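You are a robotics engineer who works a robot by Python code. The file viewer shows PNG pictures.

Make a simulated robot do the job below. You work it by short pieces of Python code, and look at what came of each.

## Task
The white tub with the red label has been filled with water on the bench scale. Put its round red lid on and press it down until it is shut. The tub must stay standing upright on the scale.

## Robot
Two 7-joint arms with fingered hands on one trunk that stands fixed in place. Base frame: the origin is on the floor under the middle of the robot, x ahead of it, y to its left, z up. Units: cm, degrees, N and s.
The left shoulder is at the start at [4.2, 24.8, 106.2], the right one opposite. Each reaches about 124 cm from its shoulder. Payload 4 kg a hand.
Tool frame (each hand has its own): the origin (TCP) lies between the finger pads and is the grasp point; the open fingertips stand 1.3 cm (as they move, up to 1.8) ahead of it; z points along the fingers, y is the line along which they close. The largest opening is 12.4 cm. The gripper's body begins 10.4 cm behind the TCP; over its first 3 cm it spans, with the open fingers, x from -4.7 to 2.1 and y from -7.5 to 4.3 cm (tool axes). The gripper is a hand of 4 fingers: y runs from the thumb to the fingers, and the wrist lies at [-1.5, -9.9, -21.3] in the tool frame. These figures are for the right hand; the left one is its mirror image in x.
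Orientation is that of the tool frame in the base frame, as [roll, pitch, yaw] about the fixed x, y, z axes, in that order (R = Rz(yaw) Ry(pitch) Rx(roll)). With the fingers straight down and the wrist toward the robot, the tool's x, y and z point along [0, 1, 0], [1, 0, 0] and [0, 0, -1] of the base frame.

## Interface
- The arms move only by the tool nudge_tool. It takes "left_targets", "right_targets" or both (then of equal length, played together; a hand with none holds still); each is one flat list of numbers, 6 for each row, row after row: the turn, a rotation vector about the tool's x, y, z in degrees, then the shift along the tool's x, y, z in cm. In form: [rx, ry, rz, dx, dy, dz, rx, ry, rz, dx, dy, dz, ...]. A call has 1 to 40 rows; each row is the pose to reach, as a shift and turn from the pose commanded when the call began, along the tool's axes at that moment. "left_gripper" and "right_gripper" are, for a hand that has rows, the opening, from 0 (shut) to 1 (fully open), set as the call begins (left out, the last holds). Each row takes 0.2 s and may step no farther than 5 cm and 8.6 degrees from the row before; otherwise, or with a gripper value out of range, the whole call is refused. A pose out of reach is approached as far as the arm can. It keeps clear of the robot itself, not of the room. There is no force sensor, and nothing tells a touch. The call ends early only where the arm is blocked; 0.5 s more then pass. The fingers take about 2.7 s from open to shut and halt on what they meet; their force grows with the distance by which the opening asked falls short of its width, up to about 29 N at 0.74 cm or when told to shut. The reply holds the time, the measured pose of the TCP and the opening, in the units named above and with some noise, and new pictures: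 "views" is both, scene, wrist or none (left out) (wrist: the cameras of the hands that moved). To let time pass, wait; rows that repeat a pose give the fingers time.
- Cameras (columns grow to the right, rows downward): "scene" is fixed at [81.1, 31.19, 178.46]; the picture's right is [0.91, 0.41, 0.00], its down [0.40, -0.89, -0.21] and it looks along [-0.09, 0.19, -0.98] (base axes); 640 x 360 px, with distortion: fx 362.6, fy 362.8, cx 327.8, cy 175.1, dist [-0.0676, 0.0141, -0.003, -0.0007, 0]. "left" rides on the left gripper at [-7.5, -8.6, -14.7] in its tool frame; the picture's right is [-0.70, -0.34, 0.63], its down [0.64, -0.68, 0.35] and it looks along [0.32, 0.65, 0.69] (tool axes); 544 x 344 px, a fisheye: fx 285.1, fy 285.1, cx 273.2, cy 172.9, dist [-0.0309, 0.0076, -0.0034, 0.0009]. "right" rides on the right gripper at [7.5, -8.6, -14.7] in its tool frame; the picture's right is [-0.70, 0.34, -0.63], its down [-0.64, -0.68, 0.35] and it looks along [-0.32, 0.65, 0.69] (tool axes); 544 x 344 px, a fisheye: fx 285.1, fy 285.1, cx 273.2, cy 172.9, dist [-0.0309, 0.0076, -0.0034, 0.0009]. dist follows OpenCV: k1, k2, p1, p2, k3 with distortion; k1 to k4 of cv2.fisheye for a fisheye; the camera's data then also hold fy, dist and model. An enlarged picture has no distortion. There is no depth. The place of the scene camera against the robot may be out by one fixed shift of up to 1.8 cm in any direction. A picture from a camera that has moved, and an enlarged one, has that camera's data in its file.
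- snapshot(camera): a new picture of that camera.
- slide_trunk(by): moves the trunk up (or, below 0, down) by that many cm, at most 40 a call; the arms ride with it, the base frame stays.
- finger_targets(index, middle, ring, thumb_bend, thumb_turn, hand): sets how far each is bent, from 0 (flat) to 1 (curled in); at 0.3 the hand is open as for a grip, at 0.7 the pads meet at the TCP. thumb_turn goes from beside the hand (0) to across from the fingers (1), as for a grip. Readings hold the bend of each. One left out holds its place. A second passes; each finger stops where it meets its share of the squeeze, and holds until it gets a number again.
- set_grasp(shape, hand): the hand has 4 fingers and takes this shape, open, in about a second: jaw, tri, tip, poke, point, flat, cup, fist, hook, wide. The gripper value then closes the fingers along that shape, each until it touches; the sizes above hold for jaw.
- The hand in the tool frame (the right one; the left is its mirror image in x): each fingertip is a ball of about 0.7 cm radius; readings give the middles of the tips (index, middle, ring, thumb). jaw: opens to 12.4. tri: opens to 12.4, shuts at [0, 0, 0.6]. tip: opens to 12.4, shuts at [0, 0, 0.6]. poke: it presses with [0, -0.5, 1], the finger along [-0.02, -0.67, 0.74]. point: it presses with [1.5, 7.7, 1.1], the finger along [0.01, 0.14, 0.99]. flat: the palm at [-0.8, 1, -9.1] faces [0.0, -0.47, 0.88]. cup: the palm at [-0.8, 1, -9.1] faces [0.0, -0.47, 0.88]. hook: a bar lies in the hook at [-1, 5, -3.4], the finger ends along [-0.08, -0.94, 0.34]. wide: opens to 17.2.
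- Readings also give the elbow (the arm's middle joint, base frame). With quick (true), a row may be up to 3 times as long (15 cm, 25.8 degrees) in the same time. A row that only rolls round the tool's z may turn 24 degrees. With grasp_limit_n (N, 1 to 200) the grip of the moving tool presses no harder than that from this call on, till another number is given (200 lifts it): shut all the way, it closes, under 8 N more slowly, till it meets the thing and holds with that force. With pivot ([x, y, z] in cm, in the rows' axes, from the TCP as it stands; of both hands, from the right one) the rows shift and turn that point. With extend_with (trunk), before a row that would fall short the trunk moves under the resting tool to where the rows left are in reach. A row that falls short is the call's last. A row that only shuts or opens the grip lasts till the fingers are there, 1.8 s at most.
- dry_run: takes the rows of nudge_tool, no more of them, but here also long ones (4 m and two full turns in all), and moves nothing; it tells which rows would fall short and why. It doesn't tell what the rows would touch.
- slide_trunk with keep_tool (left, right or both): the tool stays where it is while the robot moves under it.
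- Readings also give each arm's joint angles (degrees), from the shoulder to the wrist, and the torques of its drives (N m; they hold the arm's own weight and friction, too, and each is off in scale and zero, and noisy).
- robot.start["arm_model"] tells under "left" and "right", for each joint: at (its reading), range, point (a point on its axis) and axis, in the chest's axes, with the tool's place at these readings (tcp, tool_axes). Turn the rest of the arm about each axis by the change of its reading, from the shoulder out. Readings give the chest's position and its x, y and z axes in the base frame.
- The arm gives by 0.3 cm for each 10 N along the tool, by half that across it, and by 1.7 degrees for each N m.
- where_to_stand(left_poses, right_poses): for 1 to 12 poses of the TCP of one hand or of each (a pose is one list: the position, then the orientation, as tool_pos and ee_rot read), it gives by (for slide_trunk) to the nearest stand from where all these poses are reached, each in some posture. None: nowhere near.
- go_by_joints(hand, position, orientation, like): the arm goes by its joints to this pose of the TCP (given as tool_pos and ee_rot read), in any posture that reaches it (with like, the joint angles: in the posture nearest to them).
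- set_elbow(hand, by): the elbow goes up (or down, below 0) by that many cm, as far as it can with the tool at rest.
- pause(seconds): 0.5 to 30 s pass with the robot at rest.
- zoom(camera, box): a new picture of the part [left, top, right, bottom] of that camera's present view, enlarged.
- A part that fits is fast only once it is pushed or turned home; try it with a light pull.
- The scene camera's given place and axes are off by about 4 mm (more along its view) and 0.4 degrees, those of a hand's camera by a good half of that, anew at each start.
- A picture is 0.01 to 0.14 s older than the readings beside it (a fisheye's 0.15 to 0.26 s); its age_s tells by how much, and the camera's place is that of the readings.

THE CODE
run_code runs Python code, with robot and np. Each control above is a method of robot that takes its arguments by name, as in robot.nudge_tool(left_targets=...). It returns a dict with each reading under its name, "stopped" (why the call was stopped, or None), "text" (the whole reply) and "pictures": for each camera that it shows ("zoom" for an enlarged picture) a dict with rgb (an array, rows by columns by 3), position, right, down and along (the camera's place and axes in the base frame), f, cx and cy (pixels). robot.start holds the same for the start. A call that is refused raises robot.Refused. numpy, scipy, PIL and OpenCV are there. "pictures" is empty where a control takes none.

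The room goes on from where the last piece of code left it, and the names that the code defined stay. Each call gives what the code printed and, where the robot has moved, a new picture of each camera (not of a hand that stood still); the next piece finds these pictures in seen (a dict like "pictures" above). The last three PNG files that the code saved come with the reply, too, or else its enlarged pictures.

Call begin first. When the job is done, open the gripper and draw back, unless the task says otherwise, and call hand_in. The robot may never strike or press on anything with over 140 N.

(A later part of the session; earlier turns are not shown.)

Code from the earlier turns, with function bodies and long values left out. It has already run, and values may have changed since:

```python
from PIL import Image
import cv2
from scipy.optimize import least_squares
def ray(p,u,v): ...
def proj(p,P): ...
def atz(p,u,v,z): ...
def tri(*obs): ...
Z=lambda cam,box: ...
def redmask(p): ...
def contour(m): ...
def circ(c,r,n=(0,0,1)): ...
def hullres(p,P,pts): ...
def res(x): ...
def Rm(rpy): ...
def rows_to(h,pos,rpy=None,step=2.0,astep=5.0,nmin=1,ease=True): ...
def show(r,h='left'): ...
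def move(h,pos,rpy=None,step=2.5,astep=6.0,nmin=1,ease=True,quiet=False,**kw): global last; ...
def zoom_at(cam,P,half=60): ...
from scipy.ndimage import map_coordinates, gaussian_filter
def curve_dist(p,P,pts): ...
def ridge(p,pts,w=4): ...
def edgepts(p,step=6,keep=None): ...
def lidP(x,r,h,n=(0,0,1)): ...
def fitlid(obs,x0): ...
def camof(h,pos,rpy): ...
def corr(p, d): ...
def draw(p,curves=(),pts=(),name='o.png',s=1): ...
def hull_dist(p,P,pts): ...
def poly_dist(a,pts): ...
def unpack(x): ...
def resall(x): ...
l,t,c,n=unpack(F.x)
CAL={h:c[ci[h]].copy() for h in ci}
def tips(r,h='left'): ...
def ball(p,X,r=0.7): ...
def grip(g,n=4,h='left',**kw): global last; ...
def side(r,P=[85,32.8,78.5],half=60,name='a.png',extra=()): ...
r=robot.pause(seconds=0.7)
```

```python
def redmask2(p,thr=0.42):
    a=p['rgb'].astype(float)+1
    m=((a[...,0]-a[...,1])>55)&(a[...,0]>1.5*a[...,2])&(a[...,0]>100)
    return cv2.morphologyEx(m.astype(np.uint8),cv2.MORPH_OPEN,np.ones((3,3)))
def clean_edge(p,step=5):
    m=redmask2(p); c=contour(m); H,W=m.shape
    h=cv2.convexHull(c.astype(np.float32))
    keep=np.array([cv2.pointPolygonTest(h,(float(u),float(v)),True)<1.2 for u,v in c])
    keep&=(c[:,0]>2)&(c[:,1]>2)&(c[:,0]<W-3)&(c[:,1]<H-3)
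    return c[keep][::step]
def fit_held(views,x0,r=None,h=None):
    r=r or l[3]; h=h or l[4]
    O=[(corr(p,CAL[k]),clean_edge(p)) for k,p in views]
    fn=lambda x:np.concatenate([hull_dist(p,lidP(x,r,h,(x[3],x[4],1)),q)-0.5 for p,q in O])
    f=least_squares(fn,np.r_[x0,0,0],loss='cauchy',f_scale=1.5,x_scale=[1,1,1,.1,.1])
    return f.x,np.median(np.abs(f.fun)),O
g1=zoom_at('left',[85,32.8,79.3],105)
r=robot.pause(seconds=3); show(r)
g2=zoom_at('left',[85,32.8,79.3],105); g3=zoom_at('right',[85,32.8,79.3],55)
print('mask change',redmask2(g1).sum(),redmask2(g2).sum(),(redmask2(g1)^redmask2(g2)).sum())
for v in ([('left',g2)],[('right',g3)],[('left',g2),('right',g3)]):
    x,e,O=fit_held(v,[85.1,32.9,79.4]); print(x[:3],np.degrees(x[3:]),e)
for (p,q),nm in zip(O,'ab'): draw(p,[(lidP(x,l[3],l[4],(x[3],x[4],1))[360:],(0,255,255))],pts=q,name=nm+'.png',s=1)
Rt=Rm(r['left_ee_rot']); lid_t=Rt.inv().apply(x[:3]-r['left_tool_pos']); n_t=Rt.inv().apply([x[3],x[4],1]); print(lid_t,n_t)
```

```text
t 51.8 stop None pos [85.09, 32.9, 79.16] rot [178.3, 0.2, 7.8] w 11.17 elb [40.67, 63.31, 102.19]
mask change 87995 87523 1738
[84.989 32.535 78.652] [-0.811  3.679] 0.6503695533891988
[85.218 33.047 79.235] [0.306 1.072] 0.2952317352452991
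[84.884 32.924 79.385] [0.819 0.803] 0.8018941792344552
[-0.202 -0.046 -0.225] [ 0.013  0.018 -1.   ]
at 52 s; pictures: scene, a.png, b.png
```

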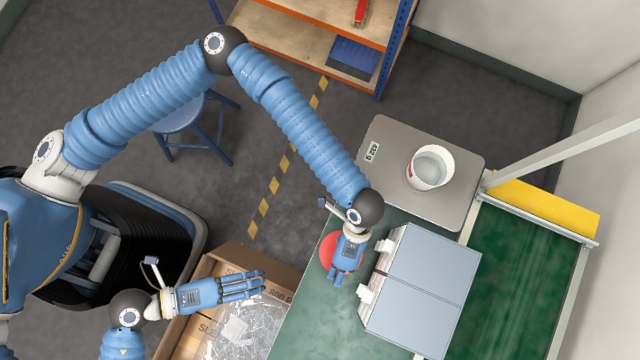

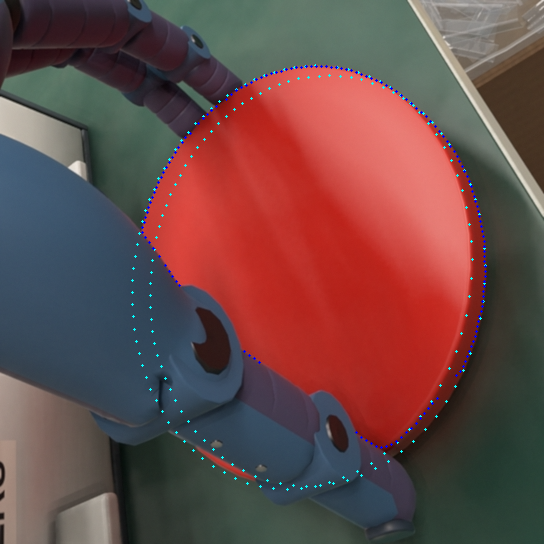

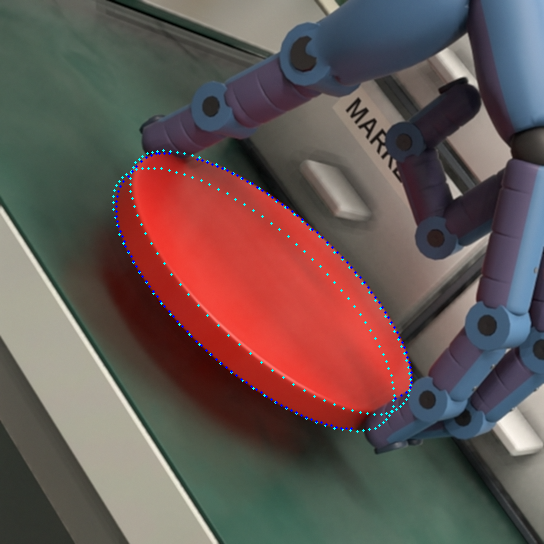

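```python
def held_check(r):
    p=robot.snapshot(camera='left')['pictures']['left']
    m=redmask2(p); m[:140]=0; m[:,400:]=0
    print('   lid px',m.sum(),'w',r['left_gripper_width'],r['left_joint angles'])
held_check(r)
r=move('left',[82.5,33.5,85],step=1.2); held_check(r)
r=move('left',[81.5,38,96],[178.6,0,15],step=1.5,astep=3); held_check(r)
r=move('left',[83,56,96],[178.8,0,60],step=1.5,astep=3); held_check(r)
rows,_=rows_to('left',[97.4,62.1,89],[179,0,80]); print(robot.dry_run(left_targets=rows)['text'])
```

```text
lid px 16946 w 11.17 [-39.4, 128.4, 63.9, 84.7, 139.9, -65.9, -61.2]
t 53.6 stop None pos [82.4, 33.41, 84.98] rot [178.3, 0.2, 7.8] w 11.17 elb [38.11, 64.68, 103.64]
   lid px 17011 w 11.17 [-34.7, 126.7, 64.4, 86.8, 140.2, -69.2, -58.0]
t 56.3 stop None pos [81.51, 37.9, 95.79] rot [178.4, 0.0, 14.8] w 11.17 elb [35.61, 64.89, 107.6]
   lid px 16902 w 11.17 [-26.8, 126.0, 64.4, 82.4, 140.4, -75.4, -51.2]
t 61.6 stop None pos [82.94, 55.84, 95.98] rot [178.8, 0.3, 59.6] w 11.17 elb [28.12, 69.31, 106.62]
   lid px 16953 w 11.17 [-17.4, 117.7, 53.5, 80.7, 120.9, -65.5, -18.4]
every row is in reach
left fingertips at the last pose, as now bent (base frame): [[103.3, 60.0, 88.5], [103.7, 61.7, 88.5], [97.1, 64.4, 96.8], [90.9, 63.1, 88.5]]
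at 62 s; pictures: scene, left
```

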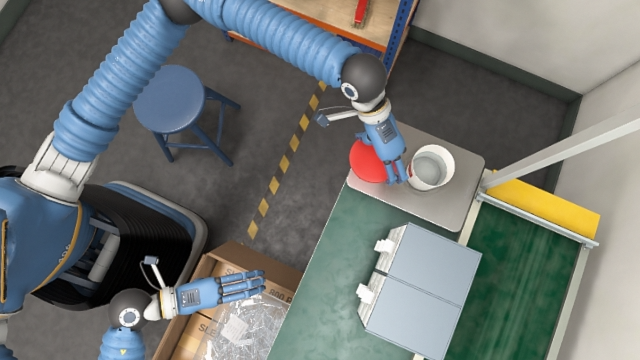

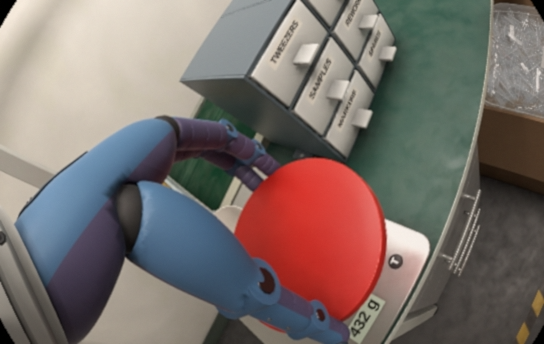

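```python
r=move('left',[97.4,62.3,94.5],[179,0,80],step=1.5,astep=3); held_check(r)
r=robot.pause(seconds=0.7); show(r)
T1=np.array([97.4,62.1,88.85])
hl=zoom_at('left',T1+[0,0,3.5],125); hr=zoom_at('right',T1+[0,0,2],42); hs=Z('scene',[390,125,480,200])
```

```text
t 65.2 stop None pos [97.39, 62.34, 94.34] rot [179.2, 0.0, 79.8] w 11.17 elb [39.3, 61.47, 108.76]
   lid px 17113 w 11.17 [-28.8, 132.1, 51.4, 54.4, 122.0, -60.1, -12.2]
t 65.9 stop None pos [97.45, 62.2, 94.46] rot [179.2, 0.0, 79.8] w 11.17 elb [39.38, 61.34, 108.69]
at 66 s; pictures: scene, left, 126_zoom.png, 128_zoom.png, 129_zoom.png
```

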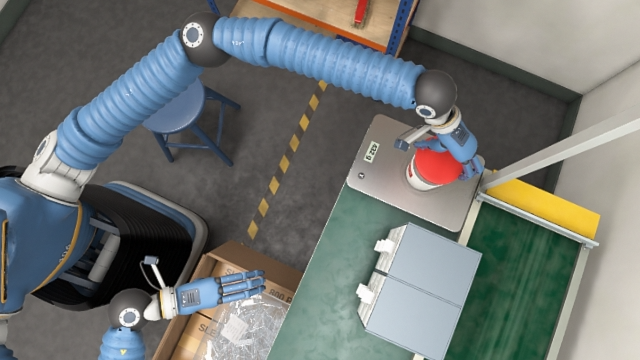

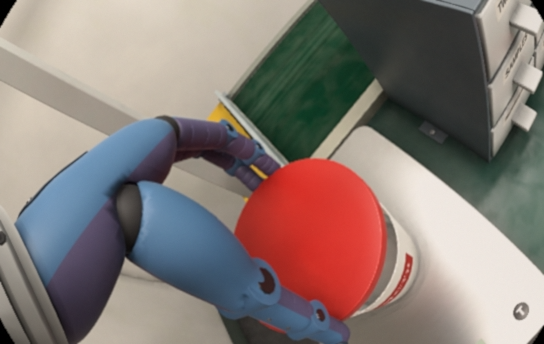

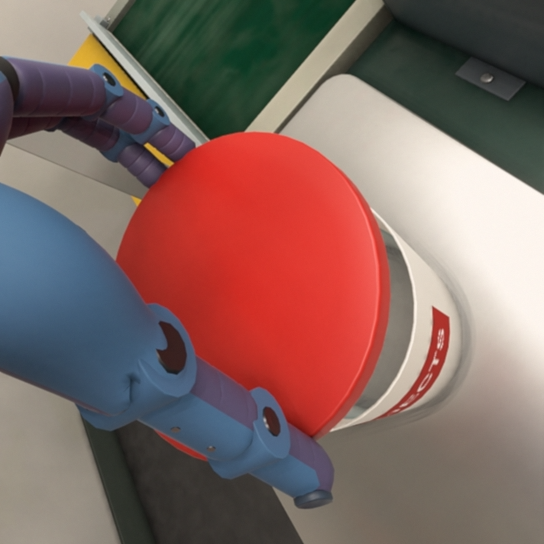

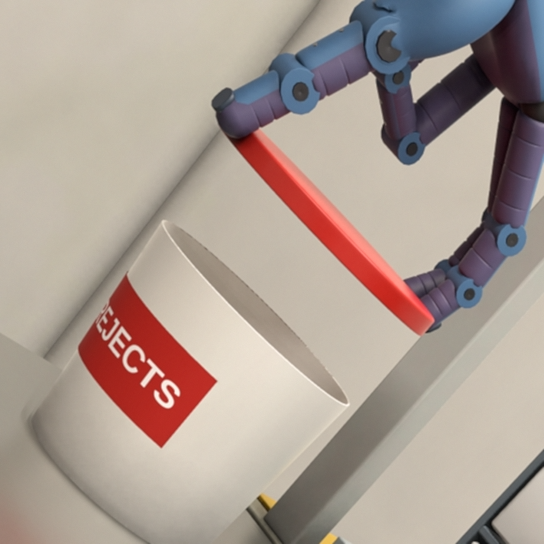

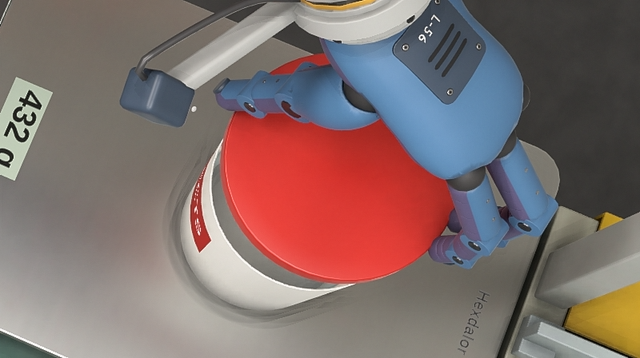

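```python
def ridge_on(p,P,w=5,minsc=5):
    g=gaussian_filter(p['rgb'].astype(float)[...,1:].mean(2),0.7); q=proj(p,P); out=[]
    red=cv2.dilate(redmask2(p),np.ones((9,9))); H,W=g.shape
    for i in range(0,len(q),2):
        tn=q[(i+1)%len(q)]-q[i-1]; nn=np.array([-tn[1],tn[0]])/np.linalg.norm(tn)
        if not(6<q[i,0]<W-7 and 6<q[i,1]<H-7) or red[int(q[i,1]),int(q[i,0])]: continue
        s=np.arange(-w,w+.01,.25)
        Ff=lambda s: map_coordinates(g,[q[i,1]+s*nn[1],q[i,0]+s*nn[0]],order=1)
        sc=np.minimum(Ff(s)-Ff(s-3),Ff(s)-Ff(s+3))
        if sc.max()>minsc: out.append(q[i]+s[sc.argmax()]*nn)
    return np.array(out)
def lid_edge_on(p,P,w=8):
    a=gaussian_filter(p['rgb'].astype(float),(0.6,0.6,0))+3
    g=(a[...,0]-a[...,1])/(a[...,0]+a[...,1]); g2=a[...,0]-a[...,1]
    q=proj(p,P); q=q[cv2.convexHull(q.astype(np.float32),returnPoints=False)[:,0]]
    d=np.r_[0,np.cumsum(np.linalg.norm(np.diff(np.vstack([q,q[:1]]),axis=0),axis=1))]
    s=np.linspace(0,d[-1],110,endpoint=False); qq=np.vstack([q,q[:1]])
    q=np.stack([np.interp(s,d,qq[:,0]),np.interp(s,d,qq[:,1])],1); cen=q.mean(0); out=[]; H,W=g.shape
    for i in range(len(q)):
        tn=q[(i+1)%len(q)]-q[i-1]; nn=np.array([-tn[1],tn[0]])/np.linalg.norm(tn)
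        if nn@(q[i]-cen)<0: nn=-nn
        if not(3<q[i,0]<W-4 and 3<q[i,1]<H-4): continue
        s=np.arange(-w,w+.01,.25)
        S=lambda im,s: map_coordinates(im,[q[i,1]+s*nn[1],q[i,0]+s*nn[0]],order=1,mode='nearest')
        sc=(S(g,s-1)-S(g,s+1)); k=sc.argmax(); s0=s[k]
        i_,o_=S(g,np.array([s0-3,s0+3.]))
        if i_>0.25 and o_<0.14 and S(a[...,2]-a[...,1],np.array([s0+4.]))[0]<8:
            ss=np.arange(s0-3,s0+3.01,.25); v=S(g2,ss); m=(v[0]+v[-1])/2; j=np.argmax(v<m)
            out.append(q[i]+ss[j]*nn)
    return np.array(out)
def fit_pair(views,lid0,tub0,use_tub=True,tag=True):
    lid=np.r_[lid0]; tub=np.array(tub0,float); n=np.zeros((len(views),6))
    for it in range(2):
        D=[]
        for (k,p),ni in zip(views,n):
            pc=corr(p,CAL[k]+ni)
            D.append((lid_edge_on(pc,lidP(lid,l[3],l[4],(lid[3],lid[4],1)),8 if it==0 else 4),ridge_on(pc,circ(tub,t[3]),5 if it==0 else 3) if use_tub else np.zeros((0,2))))
        def fn(x):
            out=[]
            for j,((k,p),(a,b)) in enumerate(zip(views,D)):
                pc=corr(p,CAL[k]+x[8+6*j:14+6*j])
                out.append(hull_dist(pc,lidP(x,l[3],l[4],(x[3],x[4],1)),a))
                if len(b): out.append(poly_dist(proj(pc,circ(x[5:8],t[3])),b))
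            e=np.concatenate(out); e=np.sign(e)*np.sqrt(np.log1p(e**2))
            return np.r_[e,(x[5:8]-t[:3])/0.1,(x[8:].reshape(-1,6)/np.r_[[.08]*3,[.07]*3]).ravel()]
        f=least_squares(fn,np.r_[lid,tub,n.ravel()],max_nfev=25,x_scale=np.r_[1,1,1,.1,.1,np.ones(3+n.size)])
        lid,tub,n=f.x[:5],f.x[5:8],f.x[8:].reshape(-1,6)
    print('lid',lid[:3],'tilt',np.degrees(lid[3:]),'tub',tub,'lid-tub',lid[:3]-tub,'med',np.median(np.abs(f.fun)),[(len(a),len(b)) for a,b in D])
    if tag:
        for (k,p),ni,(a,b) in zip(views,n,D):
            draw(corr(p,CAL[k]+ni),[(lidP(lid,l[3],l[4],(lid[3],lid[4],1))[360:],(0,255,255)),(circ(tub,t[3]),(0,200,0))],pts=np.vstack([a,b.reshape(-1,2)]),name=k+'.png',s=2)
    return lid,tub,n
def lid_guess(r):
    R=Rm(r['left_ee_rot']); nn=R.apply(n_t); return np.r_[np.array(r['left_tool_pos'])+R.apply(lid_t),nn[:2]/nn[2]]
print(lid_guess(r))
lid,tub,nn=fit_pair([('left',hl),('right',hr),('scene',hs)],lid_guess(r),t[:3]); print(nn)
```

```text
[97.366 62.01  94.685  0.006  0.012]
lid [97.402 62.061 94.405] tilt [-0.383 -0.036] tub [97.486 62.011 88.789] lid-tub [-0.084  0.05   5.616] med 0.22771208944540156 [(69, 27), (49, 48), (60, 36)]
[[-0.06   0.005  0.028  0.009  0.061 -0.062]
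 [-0.059 -0.012 -0.025  0.001  0.013  0.021]
 [-0.001  0.057 -0.012  0.015 -0.019 -0.027]]
at 66 s; pictures: left.png, right.png, scene.png
```

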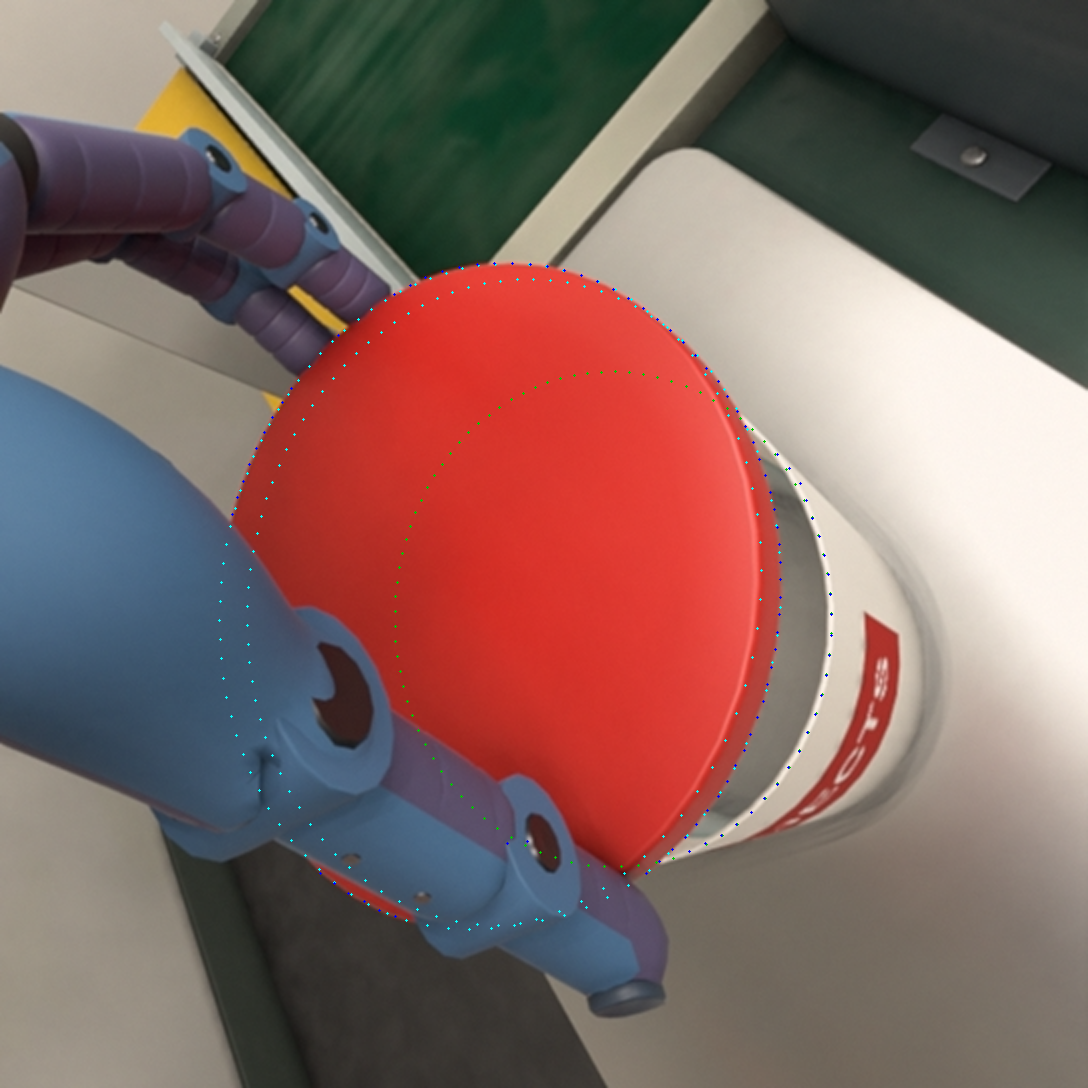

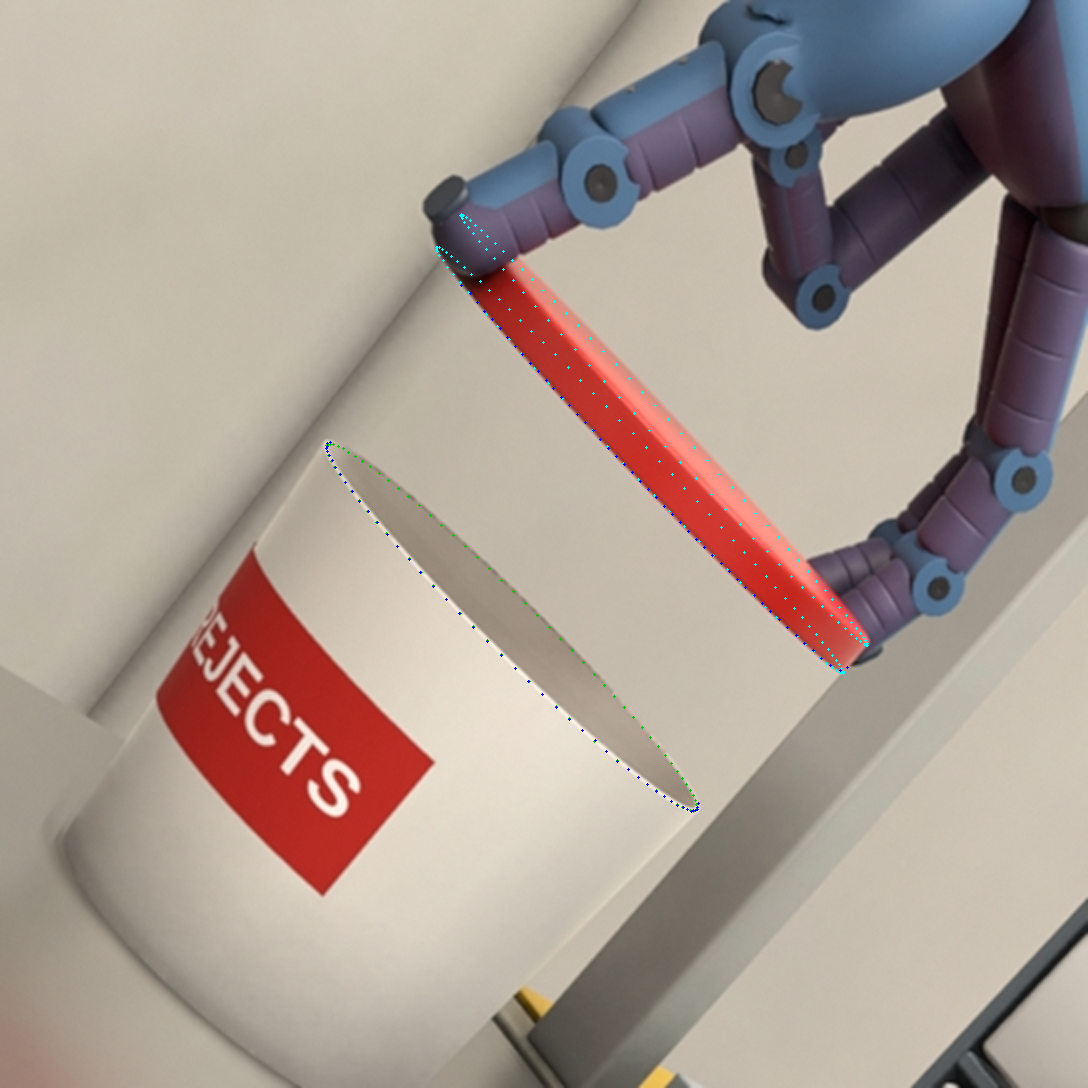

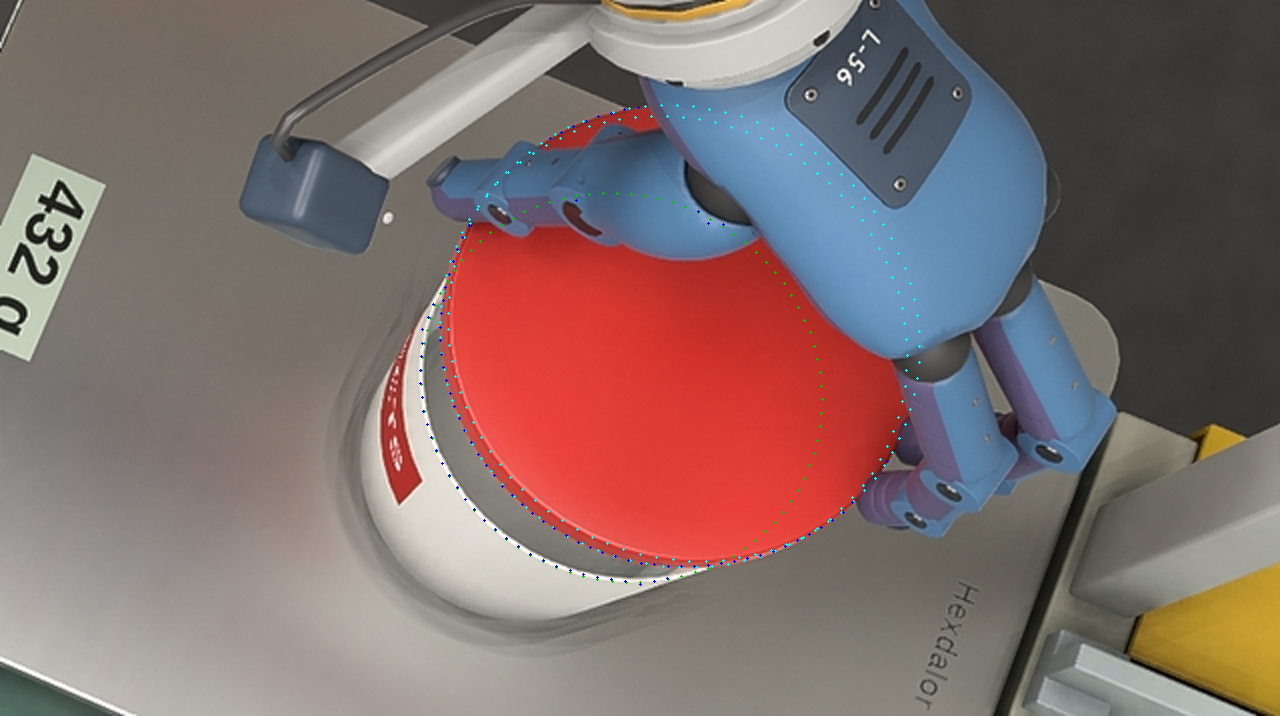

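```python
Rt=Rm(r['left_ee_rot']); lid_t=Rt.inv().apply(lid[:3]-r['left_tool_pos']); n_t=Rt.inv().apply([lid[3],lid[4],1])
r=move('left',[97.45,62.22,90.35],[179,0,80],step=0.6)
r=robot.pause(seconds=0.7); show(r); print(r['left_joint torques'])
def views3():
    return [('left',zoom_at('left',T1+[0,0,0],125)),('right',zoom_at('right',T1+[0,0,0],36)),('scene',Z('scene',[390,130,480,200]))]
V=views3()
lid,tub2,nn=fit_pair(V,lid_guess(r),tub); print(nn)
```

```text
t 68.6 stop None pos [97.53, 62.06, 90.39] rot [179.2, 0.0, 79.8] w 11.17 elb [39.22, 62.36, 107.36]
t 69.3 stop None pos [97.53, 62.05, 90.41] rot [179.2, 0.0, 79.8] w 11.17 elb [39.22, 62.36, 107.36]
[30.78, 23.87, 16.45, -3.81, -0.13, 0.41, -0.35]
lid [97.58  62.081 90.422] tilt [-0.584 -0.49 ] tub [97.35  62.042 88.729] lid-tub [0.23  0.039 1.693] med 0.21654325848102435 [(68, 0), (64, 6), (56, 1)]
[[-0.008 -0.035  0.017 -0.004  0.022 -0.022]
 [-0.027 -0.008  0.007  0.013 -0.001  0.004]
 [ 0.025  0.092 -0.004  0.035 -0.012 -0.04 ]]
at 69 s; pictures: scene, left, left.png, right.png, scene.png
```

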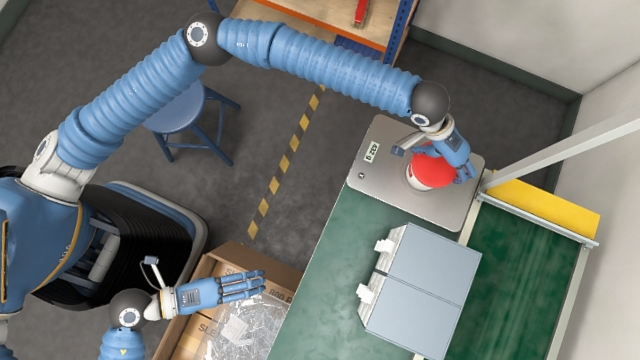

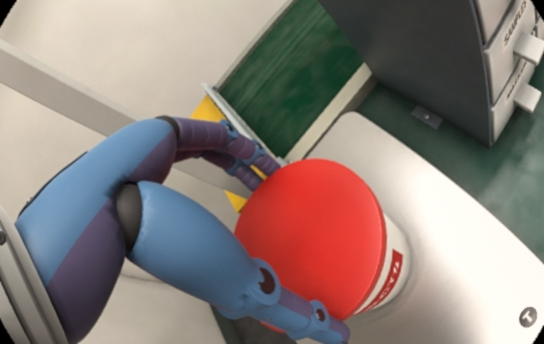

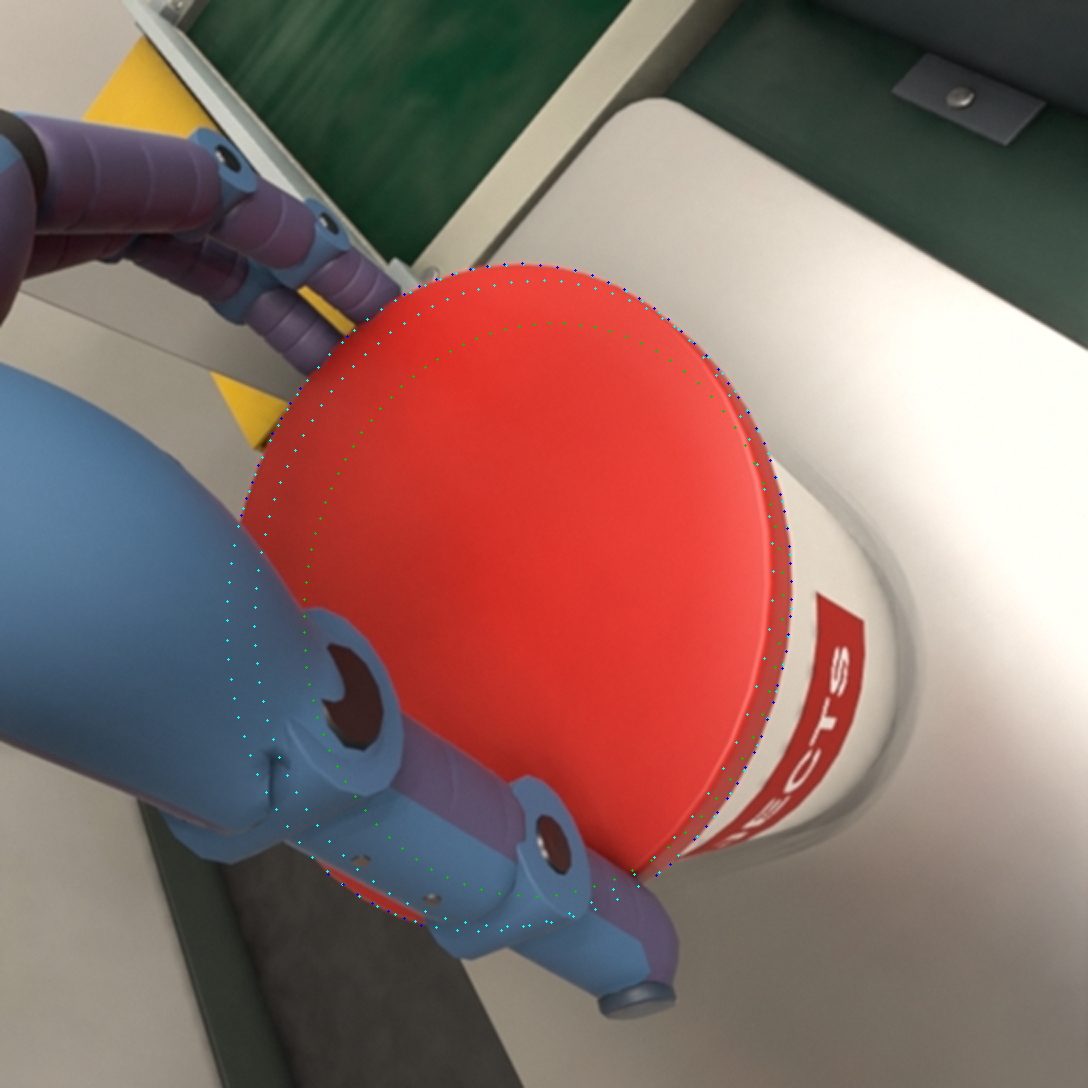

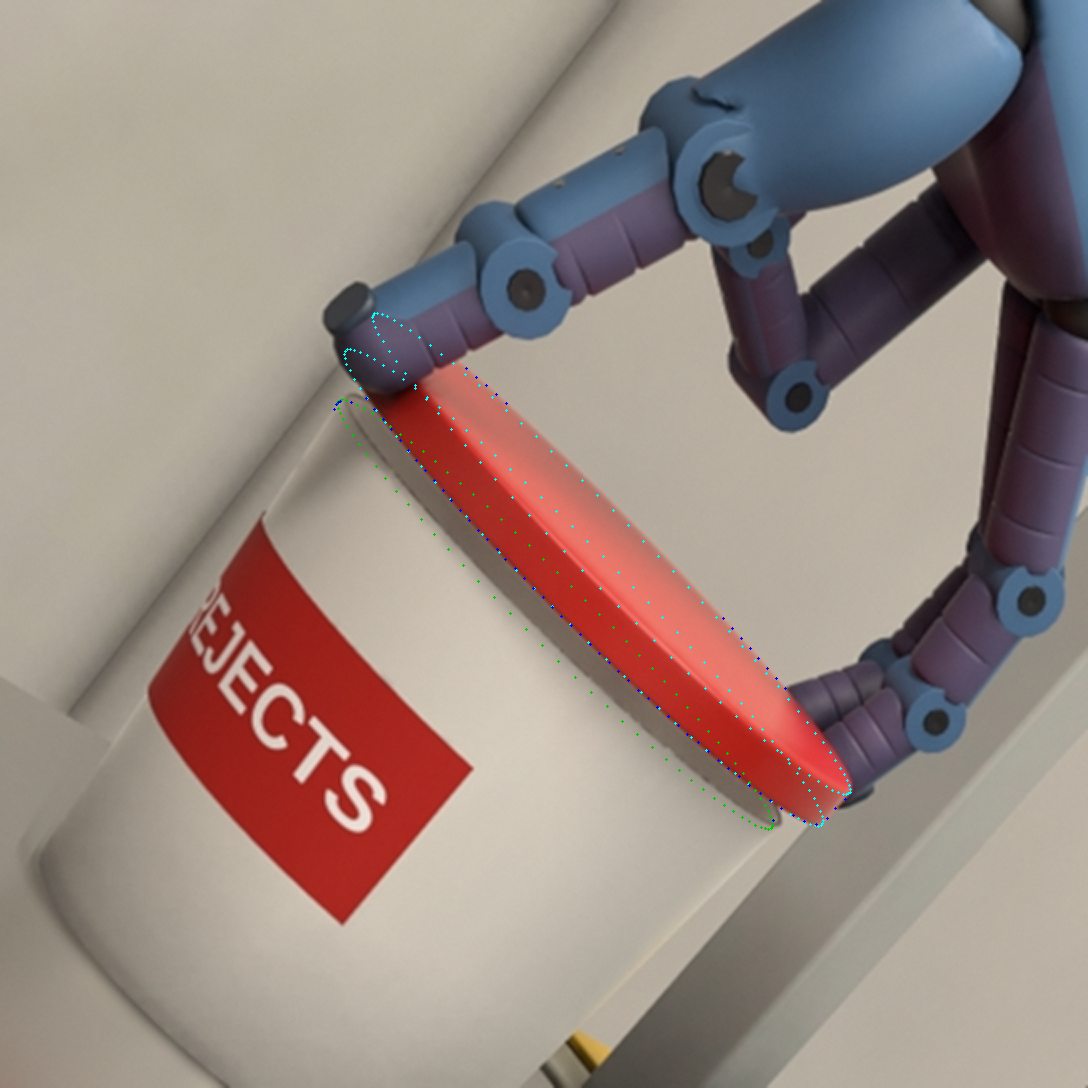

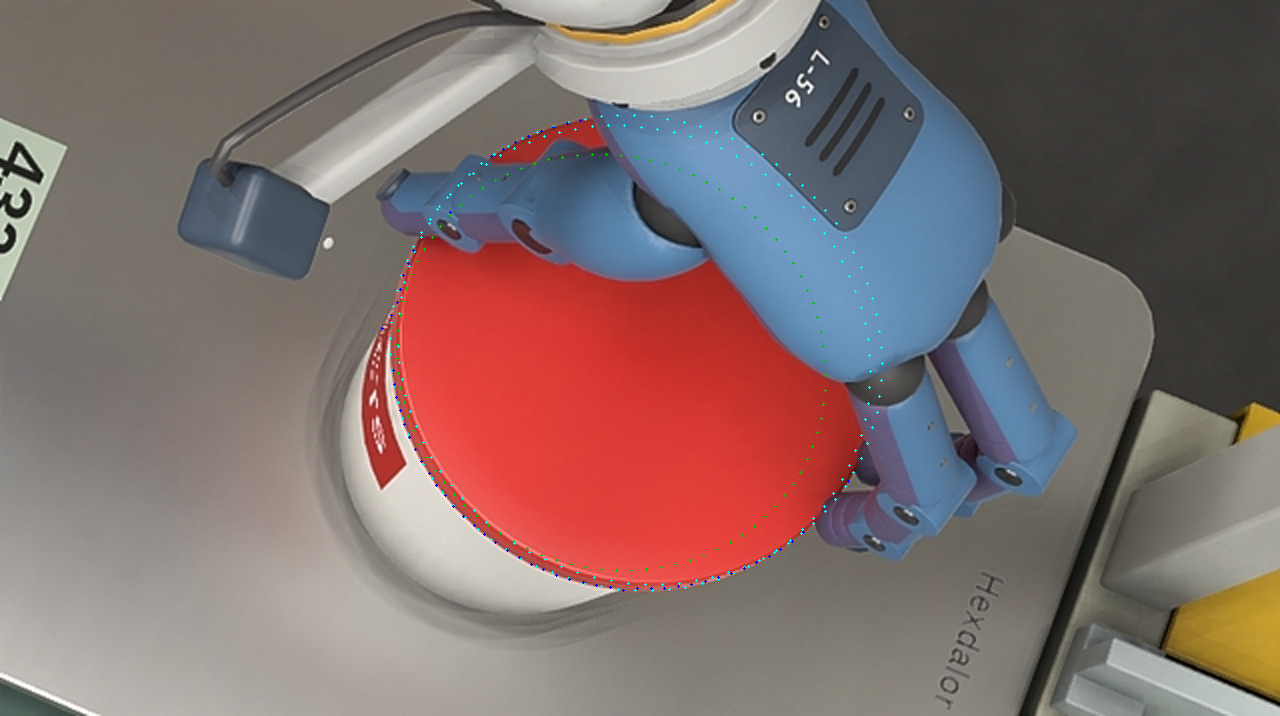

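```python
def disp():
    p=Z('scene',[352,136,392,168]); a=np.rot90(p['rgb'],1)
    H,W=a.shape[:2]; M=cv2.getRotationMatrix2D((W/2,H/2),24,1); a=cv2.warpAffine(np.ascontiguousarray(a),M,(W,H))
    return a[H//2-70:H//2+70]
def sheet(ims,name,cols=3):
    h=max(i.shape[0] for i in ims); w=max(i.shape[1] for i in ims); rows=-(-len(ims)//cols)
    S=np.zeros((rows*h,cols*w,3),np.uint8)
    for k,i in enumerate(ims): S[k//cols*h:k//cols*h+i.shape[0],k%cols*w:k%cols*w+i.shape[1]]=i
    Image.fromarray(S).save(name)
D=[];Rr=[]
for z in (89.9,89.55,89.3):
    r=move('left',[97.35,62.2,z],[179.3,0,80],step=0.25,nmin=2)
    r=robot.pause(seconds=0.6); print(r['left_tool_pos'],r['left_ee_rot'],r['left_joint torques'])
    D.append(disp()); Rr.append(zoom_at('right',T1,30)['rgb'])
sheet(D,'a.png');sheet(Rr,'b.png')
```

```text
t 70.3 stop None pos [97.44, 61.98, 89.76] rot [179.6, 0.4, 79.8] w 11.17 elb [39.27, 62.32, 106.92]
[97.43, 61.98, 89.79] [179.6, 0.4, 79.8] [30.8, 23.94, 16.52, -3.45, -0.14, 0.4, -0.34]
t 71.8 stop None pos [97.43, 61.95, 89.38] rot [179.8, 0.3, 79.8] w 11.17 elb [39.37, 62.61, 107.21]
[97.42, 61.95, 89.41] [179.7, 0.3, 79.8] [30.75, 23.32, 16.88, -3.72, -0.11, 0.44, -0.35]
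t 73.1 stop None pos [97.31, 62.11, 89.2] rot [179.7, 0.3, 79.8] w 11.17 elb [38.84, 62.45, 107.05]
[97.34, 62.07, 89.18] [179.7, 0.3, 79.8] [31.03, 23.91, 16.7, -3.52, -0.13, 0.44, -0.35]
at 74 s; pictures: scene, left, a.png, b.png
```

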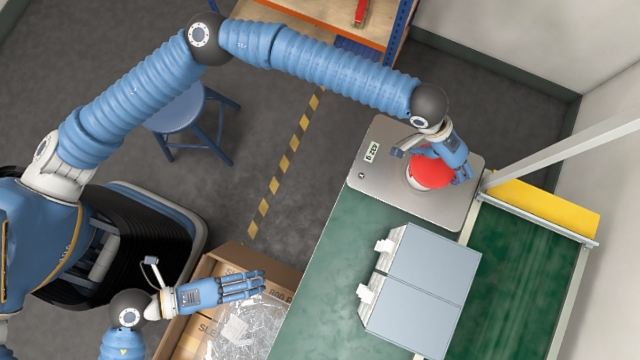

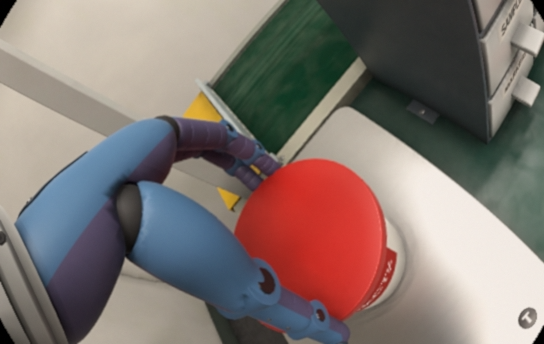

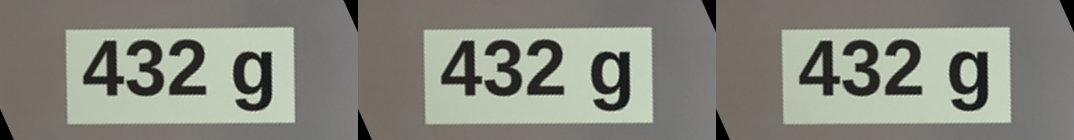

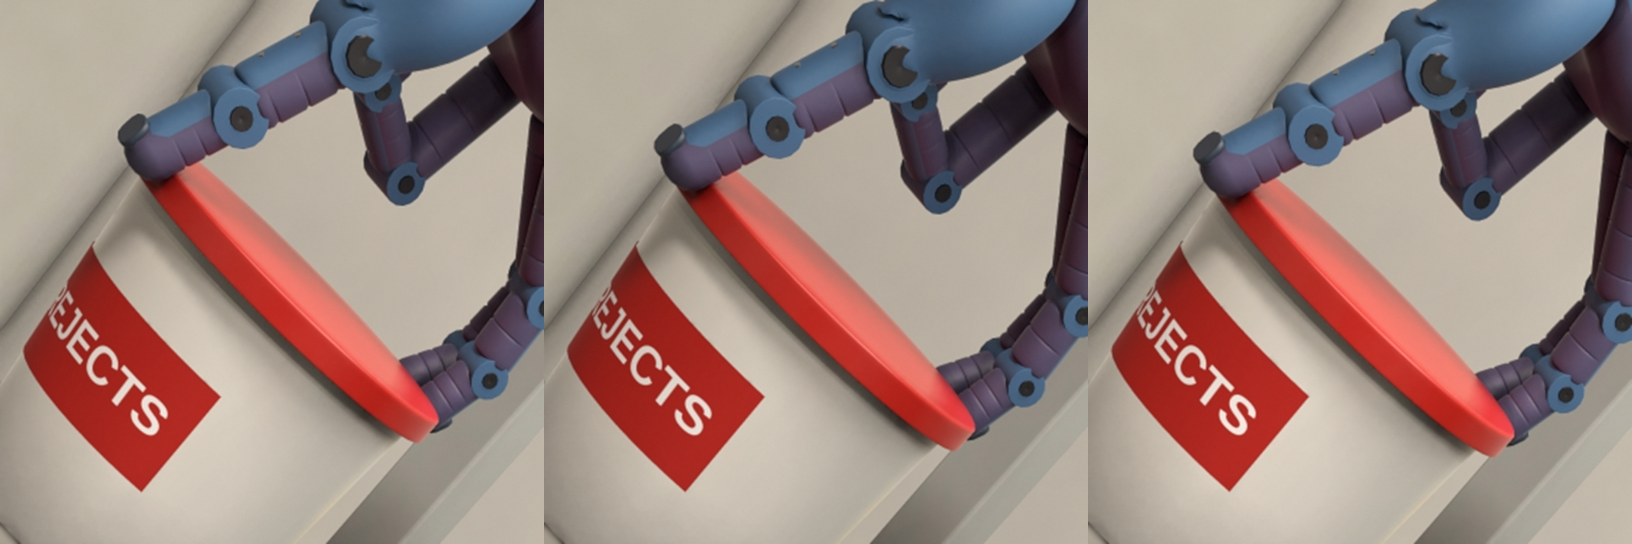

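```python
D=[];Rr=[]
for z in (89.15,89.0,88.85):
    r=move('left',[97.38,62.2,z],[179.2,0,80],step=0.25,nmin=2,quiet=True)
    r=robot.pause(seconds=0.6); print(r['left_tool_pos'],r['left_ee_rot'],r['left_joint torques'],r['left_gripper_width'])
    D.append(disp()); Rr.append(zoom_at('right',T1,30)['rgb'])
sheet(D,'a.png');sheet(Rr,'b.png')
V=views3()
lid,tub2,nn=fit_pair(V,lid_guess(r),tub,use_tub=False,tag=False)
```

```text
[97.36, 61.91, 89.08] [179.2, 0.1, 79.7] [29.82, 23.65, 16.47, -4.16, -0.19, 0.37, -0.36] 11.17
[97.36, 62.09, 88.99] [179.2, 0.1, 79.7] [28.64, 22.68, 15.01, -3.3, -0.23, 0.18, -0.37] 11.2
[97.4, 62.14, 88.94] [179.2, 0.1, 79.7] [27.82, 21.92, 13.83, -3.34, -0.51, 0.23, -0.42] 11.19
lid [97.349 61.884 89.055] tilt [0.035 0.049] tub [97.378 62.095 88.853] lid-tub [-0.029 -0.211  0.202] med 0.21665925473929665 [(55, 0), (60, 0), (53, 0)]
at 78 s; pictures: scene, a.png, b.png
```

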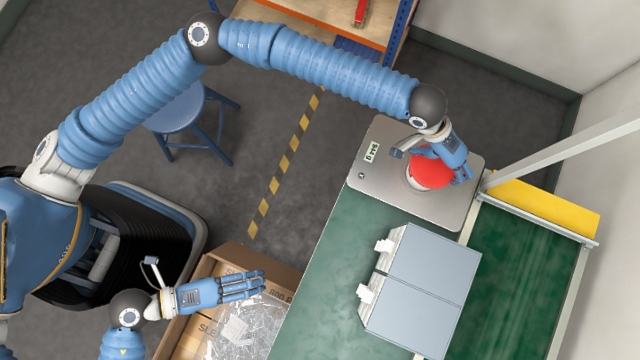

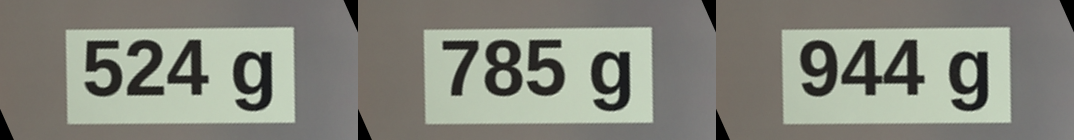

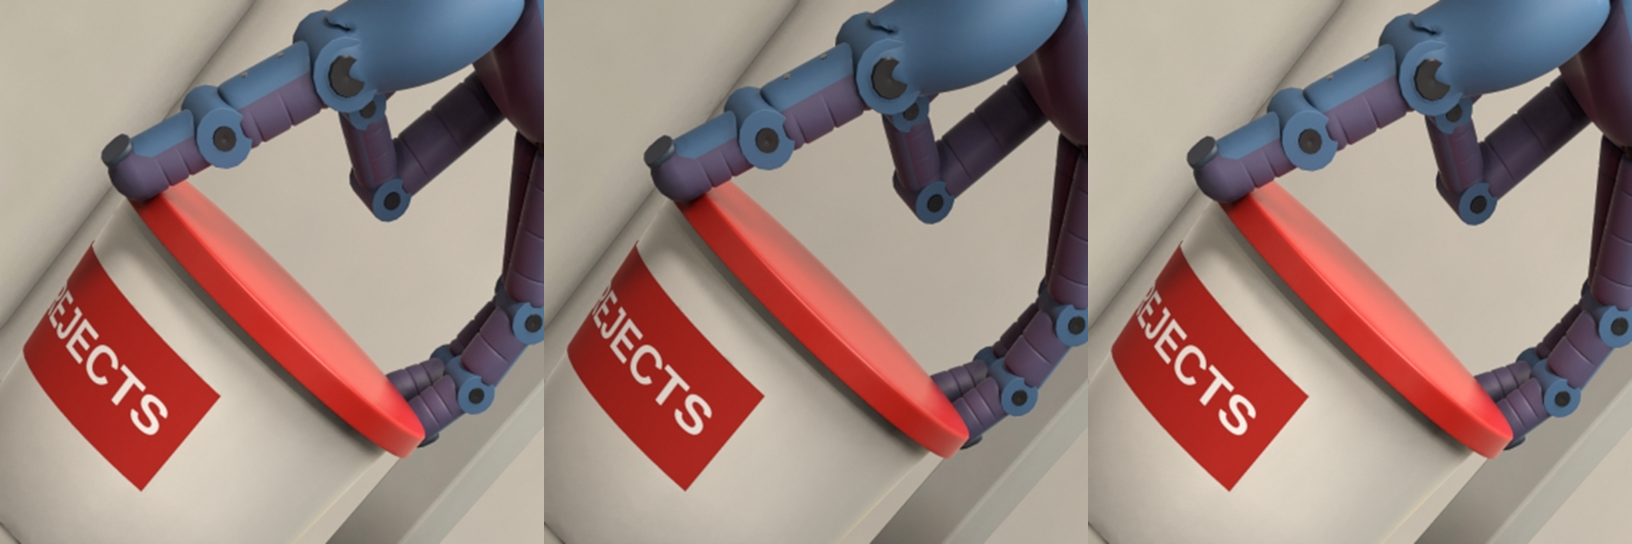

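```python
r=move('left',[97.38,62.2,89.35],step=0.25,nmin=2)
r=move('left',[97.45,62.38,89.35],step=0.25,nmin=2)
r=move('left',[97.45,62.38,89.05],step=0.25,nmin=2)
r=robot.pause(seconds=0.6); show(r)
sheet([disp()],'a.png',1)
V=views3()
lid,tub2,nn=fit_pair(V,lid_guess(r),tub,use_tub=False,tag=False)
sheet([V[0][1]['rgb'],V[1][1]['rgb']],'b.png',2)
```

```text
t 78.6 stop None pos [97.35, 61.99, 89.27] rot [179.2, 0.1, 79.7] w 11.18 elb [38.71, 62.93, 106.96]
t 79.5 stop None pos [97.56, 62.25, 89.15] rot [179.2, 0.1, 79.7] w 11.18 elb [39.05, 62.76, 106.75]
t 80.1 stop None pos [97.42, 62.23, 89.19] rot [179.2, 0.1, 79.7] w 11.19 elb [38.96, 62.68, 106.87]
t 80.7 stop None pos [97.43, 62.23, 89.17] rot [179.3, 0.1, 79.7] w 11.19 elb [39.14, 62.69, 106.86]
lid [97.392 62.132 89.131] tilt [-0.017  0.018] tub [97.378 62.095 88.853] lid-tub [0.014 0.037 0.278] med 0.22027538850371337 [(53, 0), (61, 0), (50, 0)]
at 81 s; pictures: scene, a.png, b.png
```

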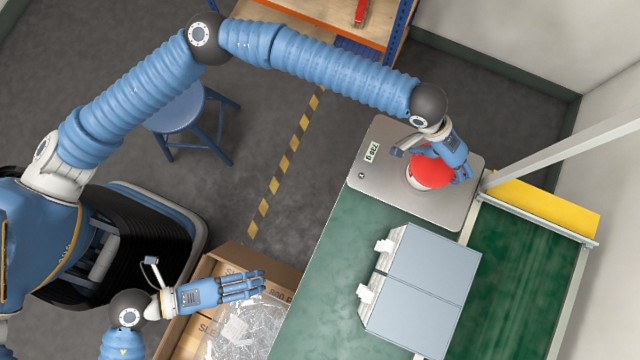

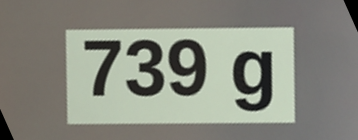

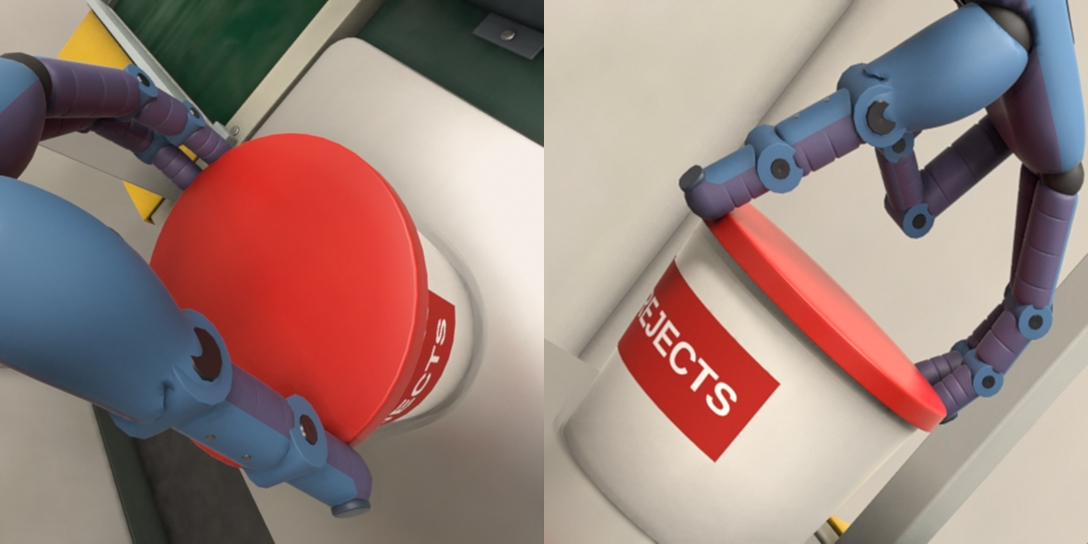

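```python
r=move('left',[97.45,62.38,89.15],step=0.25,nmin=2)
r=grip(1.0,5); show(r)
d0=disp()
r=move('left',[97.45,62.3,95],step=0.8)
r=robot.pause(seconds=0.6); show(r)
sheet([d0,disp()],'a.png',2)
V=views3()
lid,tub2,nn=fit_pair(V,lid,tub,use_tub=False,tag=False)
Vrest=V; ref_r=zoom_at('right',T1-[0,0,3],36); lid_rest=lid.copy()
sheet([V[0][1]['rgb'],ref_r['rgb'],V[2][1]['rgb']],'b.png',3)
```

```text
t 81.6 stop None pos [97.47, 62.18, 89.19] rot [179.3, 0.1, 79.7] w 11.19 elb [39.07, 62.74, 107.0]
w 11.7 [0.3, 0.3, 0.95, 0.24, 0.98] [[-0.89, 6.91, 0.53], [0.91, 6.93, 0.41], [2.43, -1.11, -6.67], [0.02, -6.9, 0.1]] None
t 83.7 stop None pos [97.51, 62.11, 89.03] rot [179.2, 0.1, 79.7] w 11.7 elb [38.94, 62.87, 106.7]
t 86.4 stop None pos [97.56, 62.16, 94.85] rot [179.2, 0.1, 79.7] w 11.7 elb [39.8, 61.26, 108.8]
t 87.0 stop None pos [97.56, 62.16, 94.84] rot [179.2, 0.1, 79.7] w 11.7 elb [39.8, 61.26, 108.8]
lid [97.543 62.082 89.069] tilt [-0.007 -0.022] tub [97.378 62.095 88.853] lid-tub [ 0.165 -0.013  0.216] med 0.23181957790482857 [(76, 0), (107, 0), (69, 0)]
at 89 s; pictures: scene, left, a.png, b.png
```

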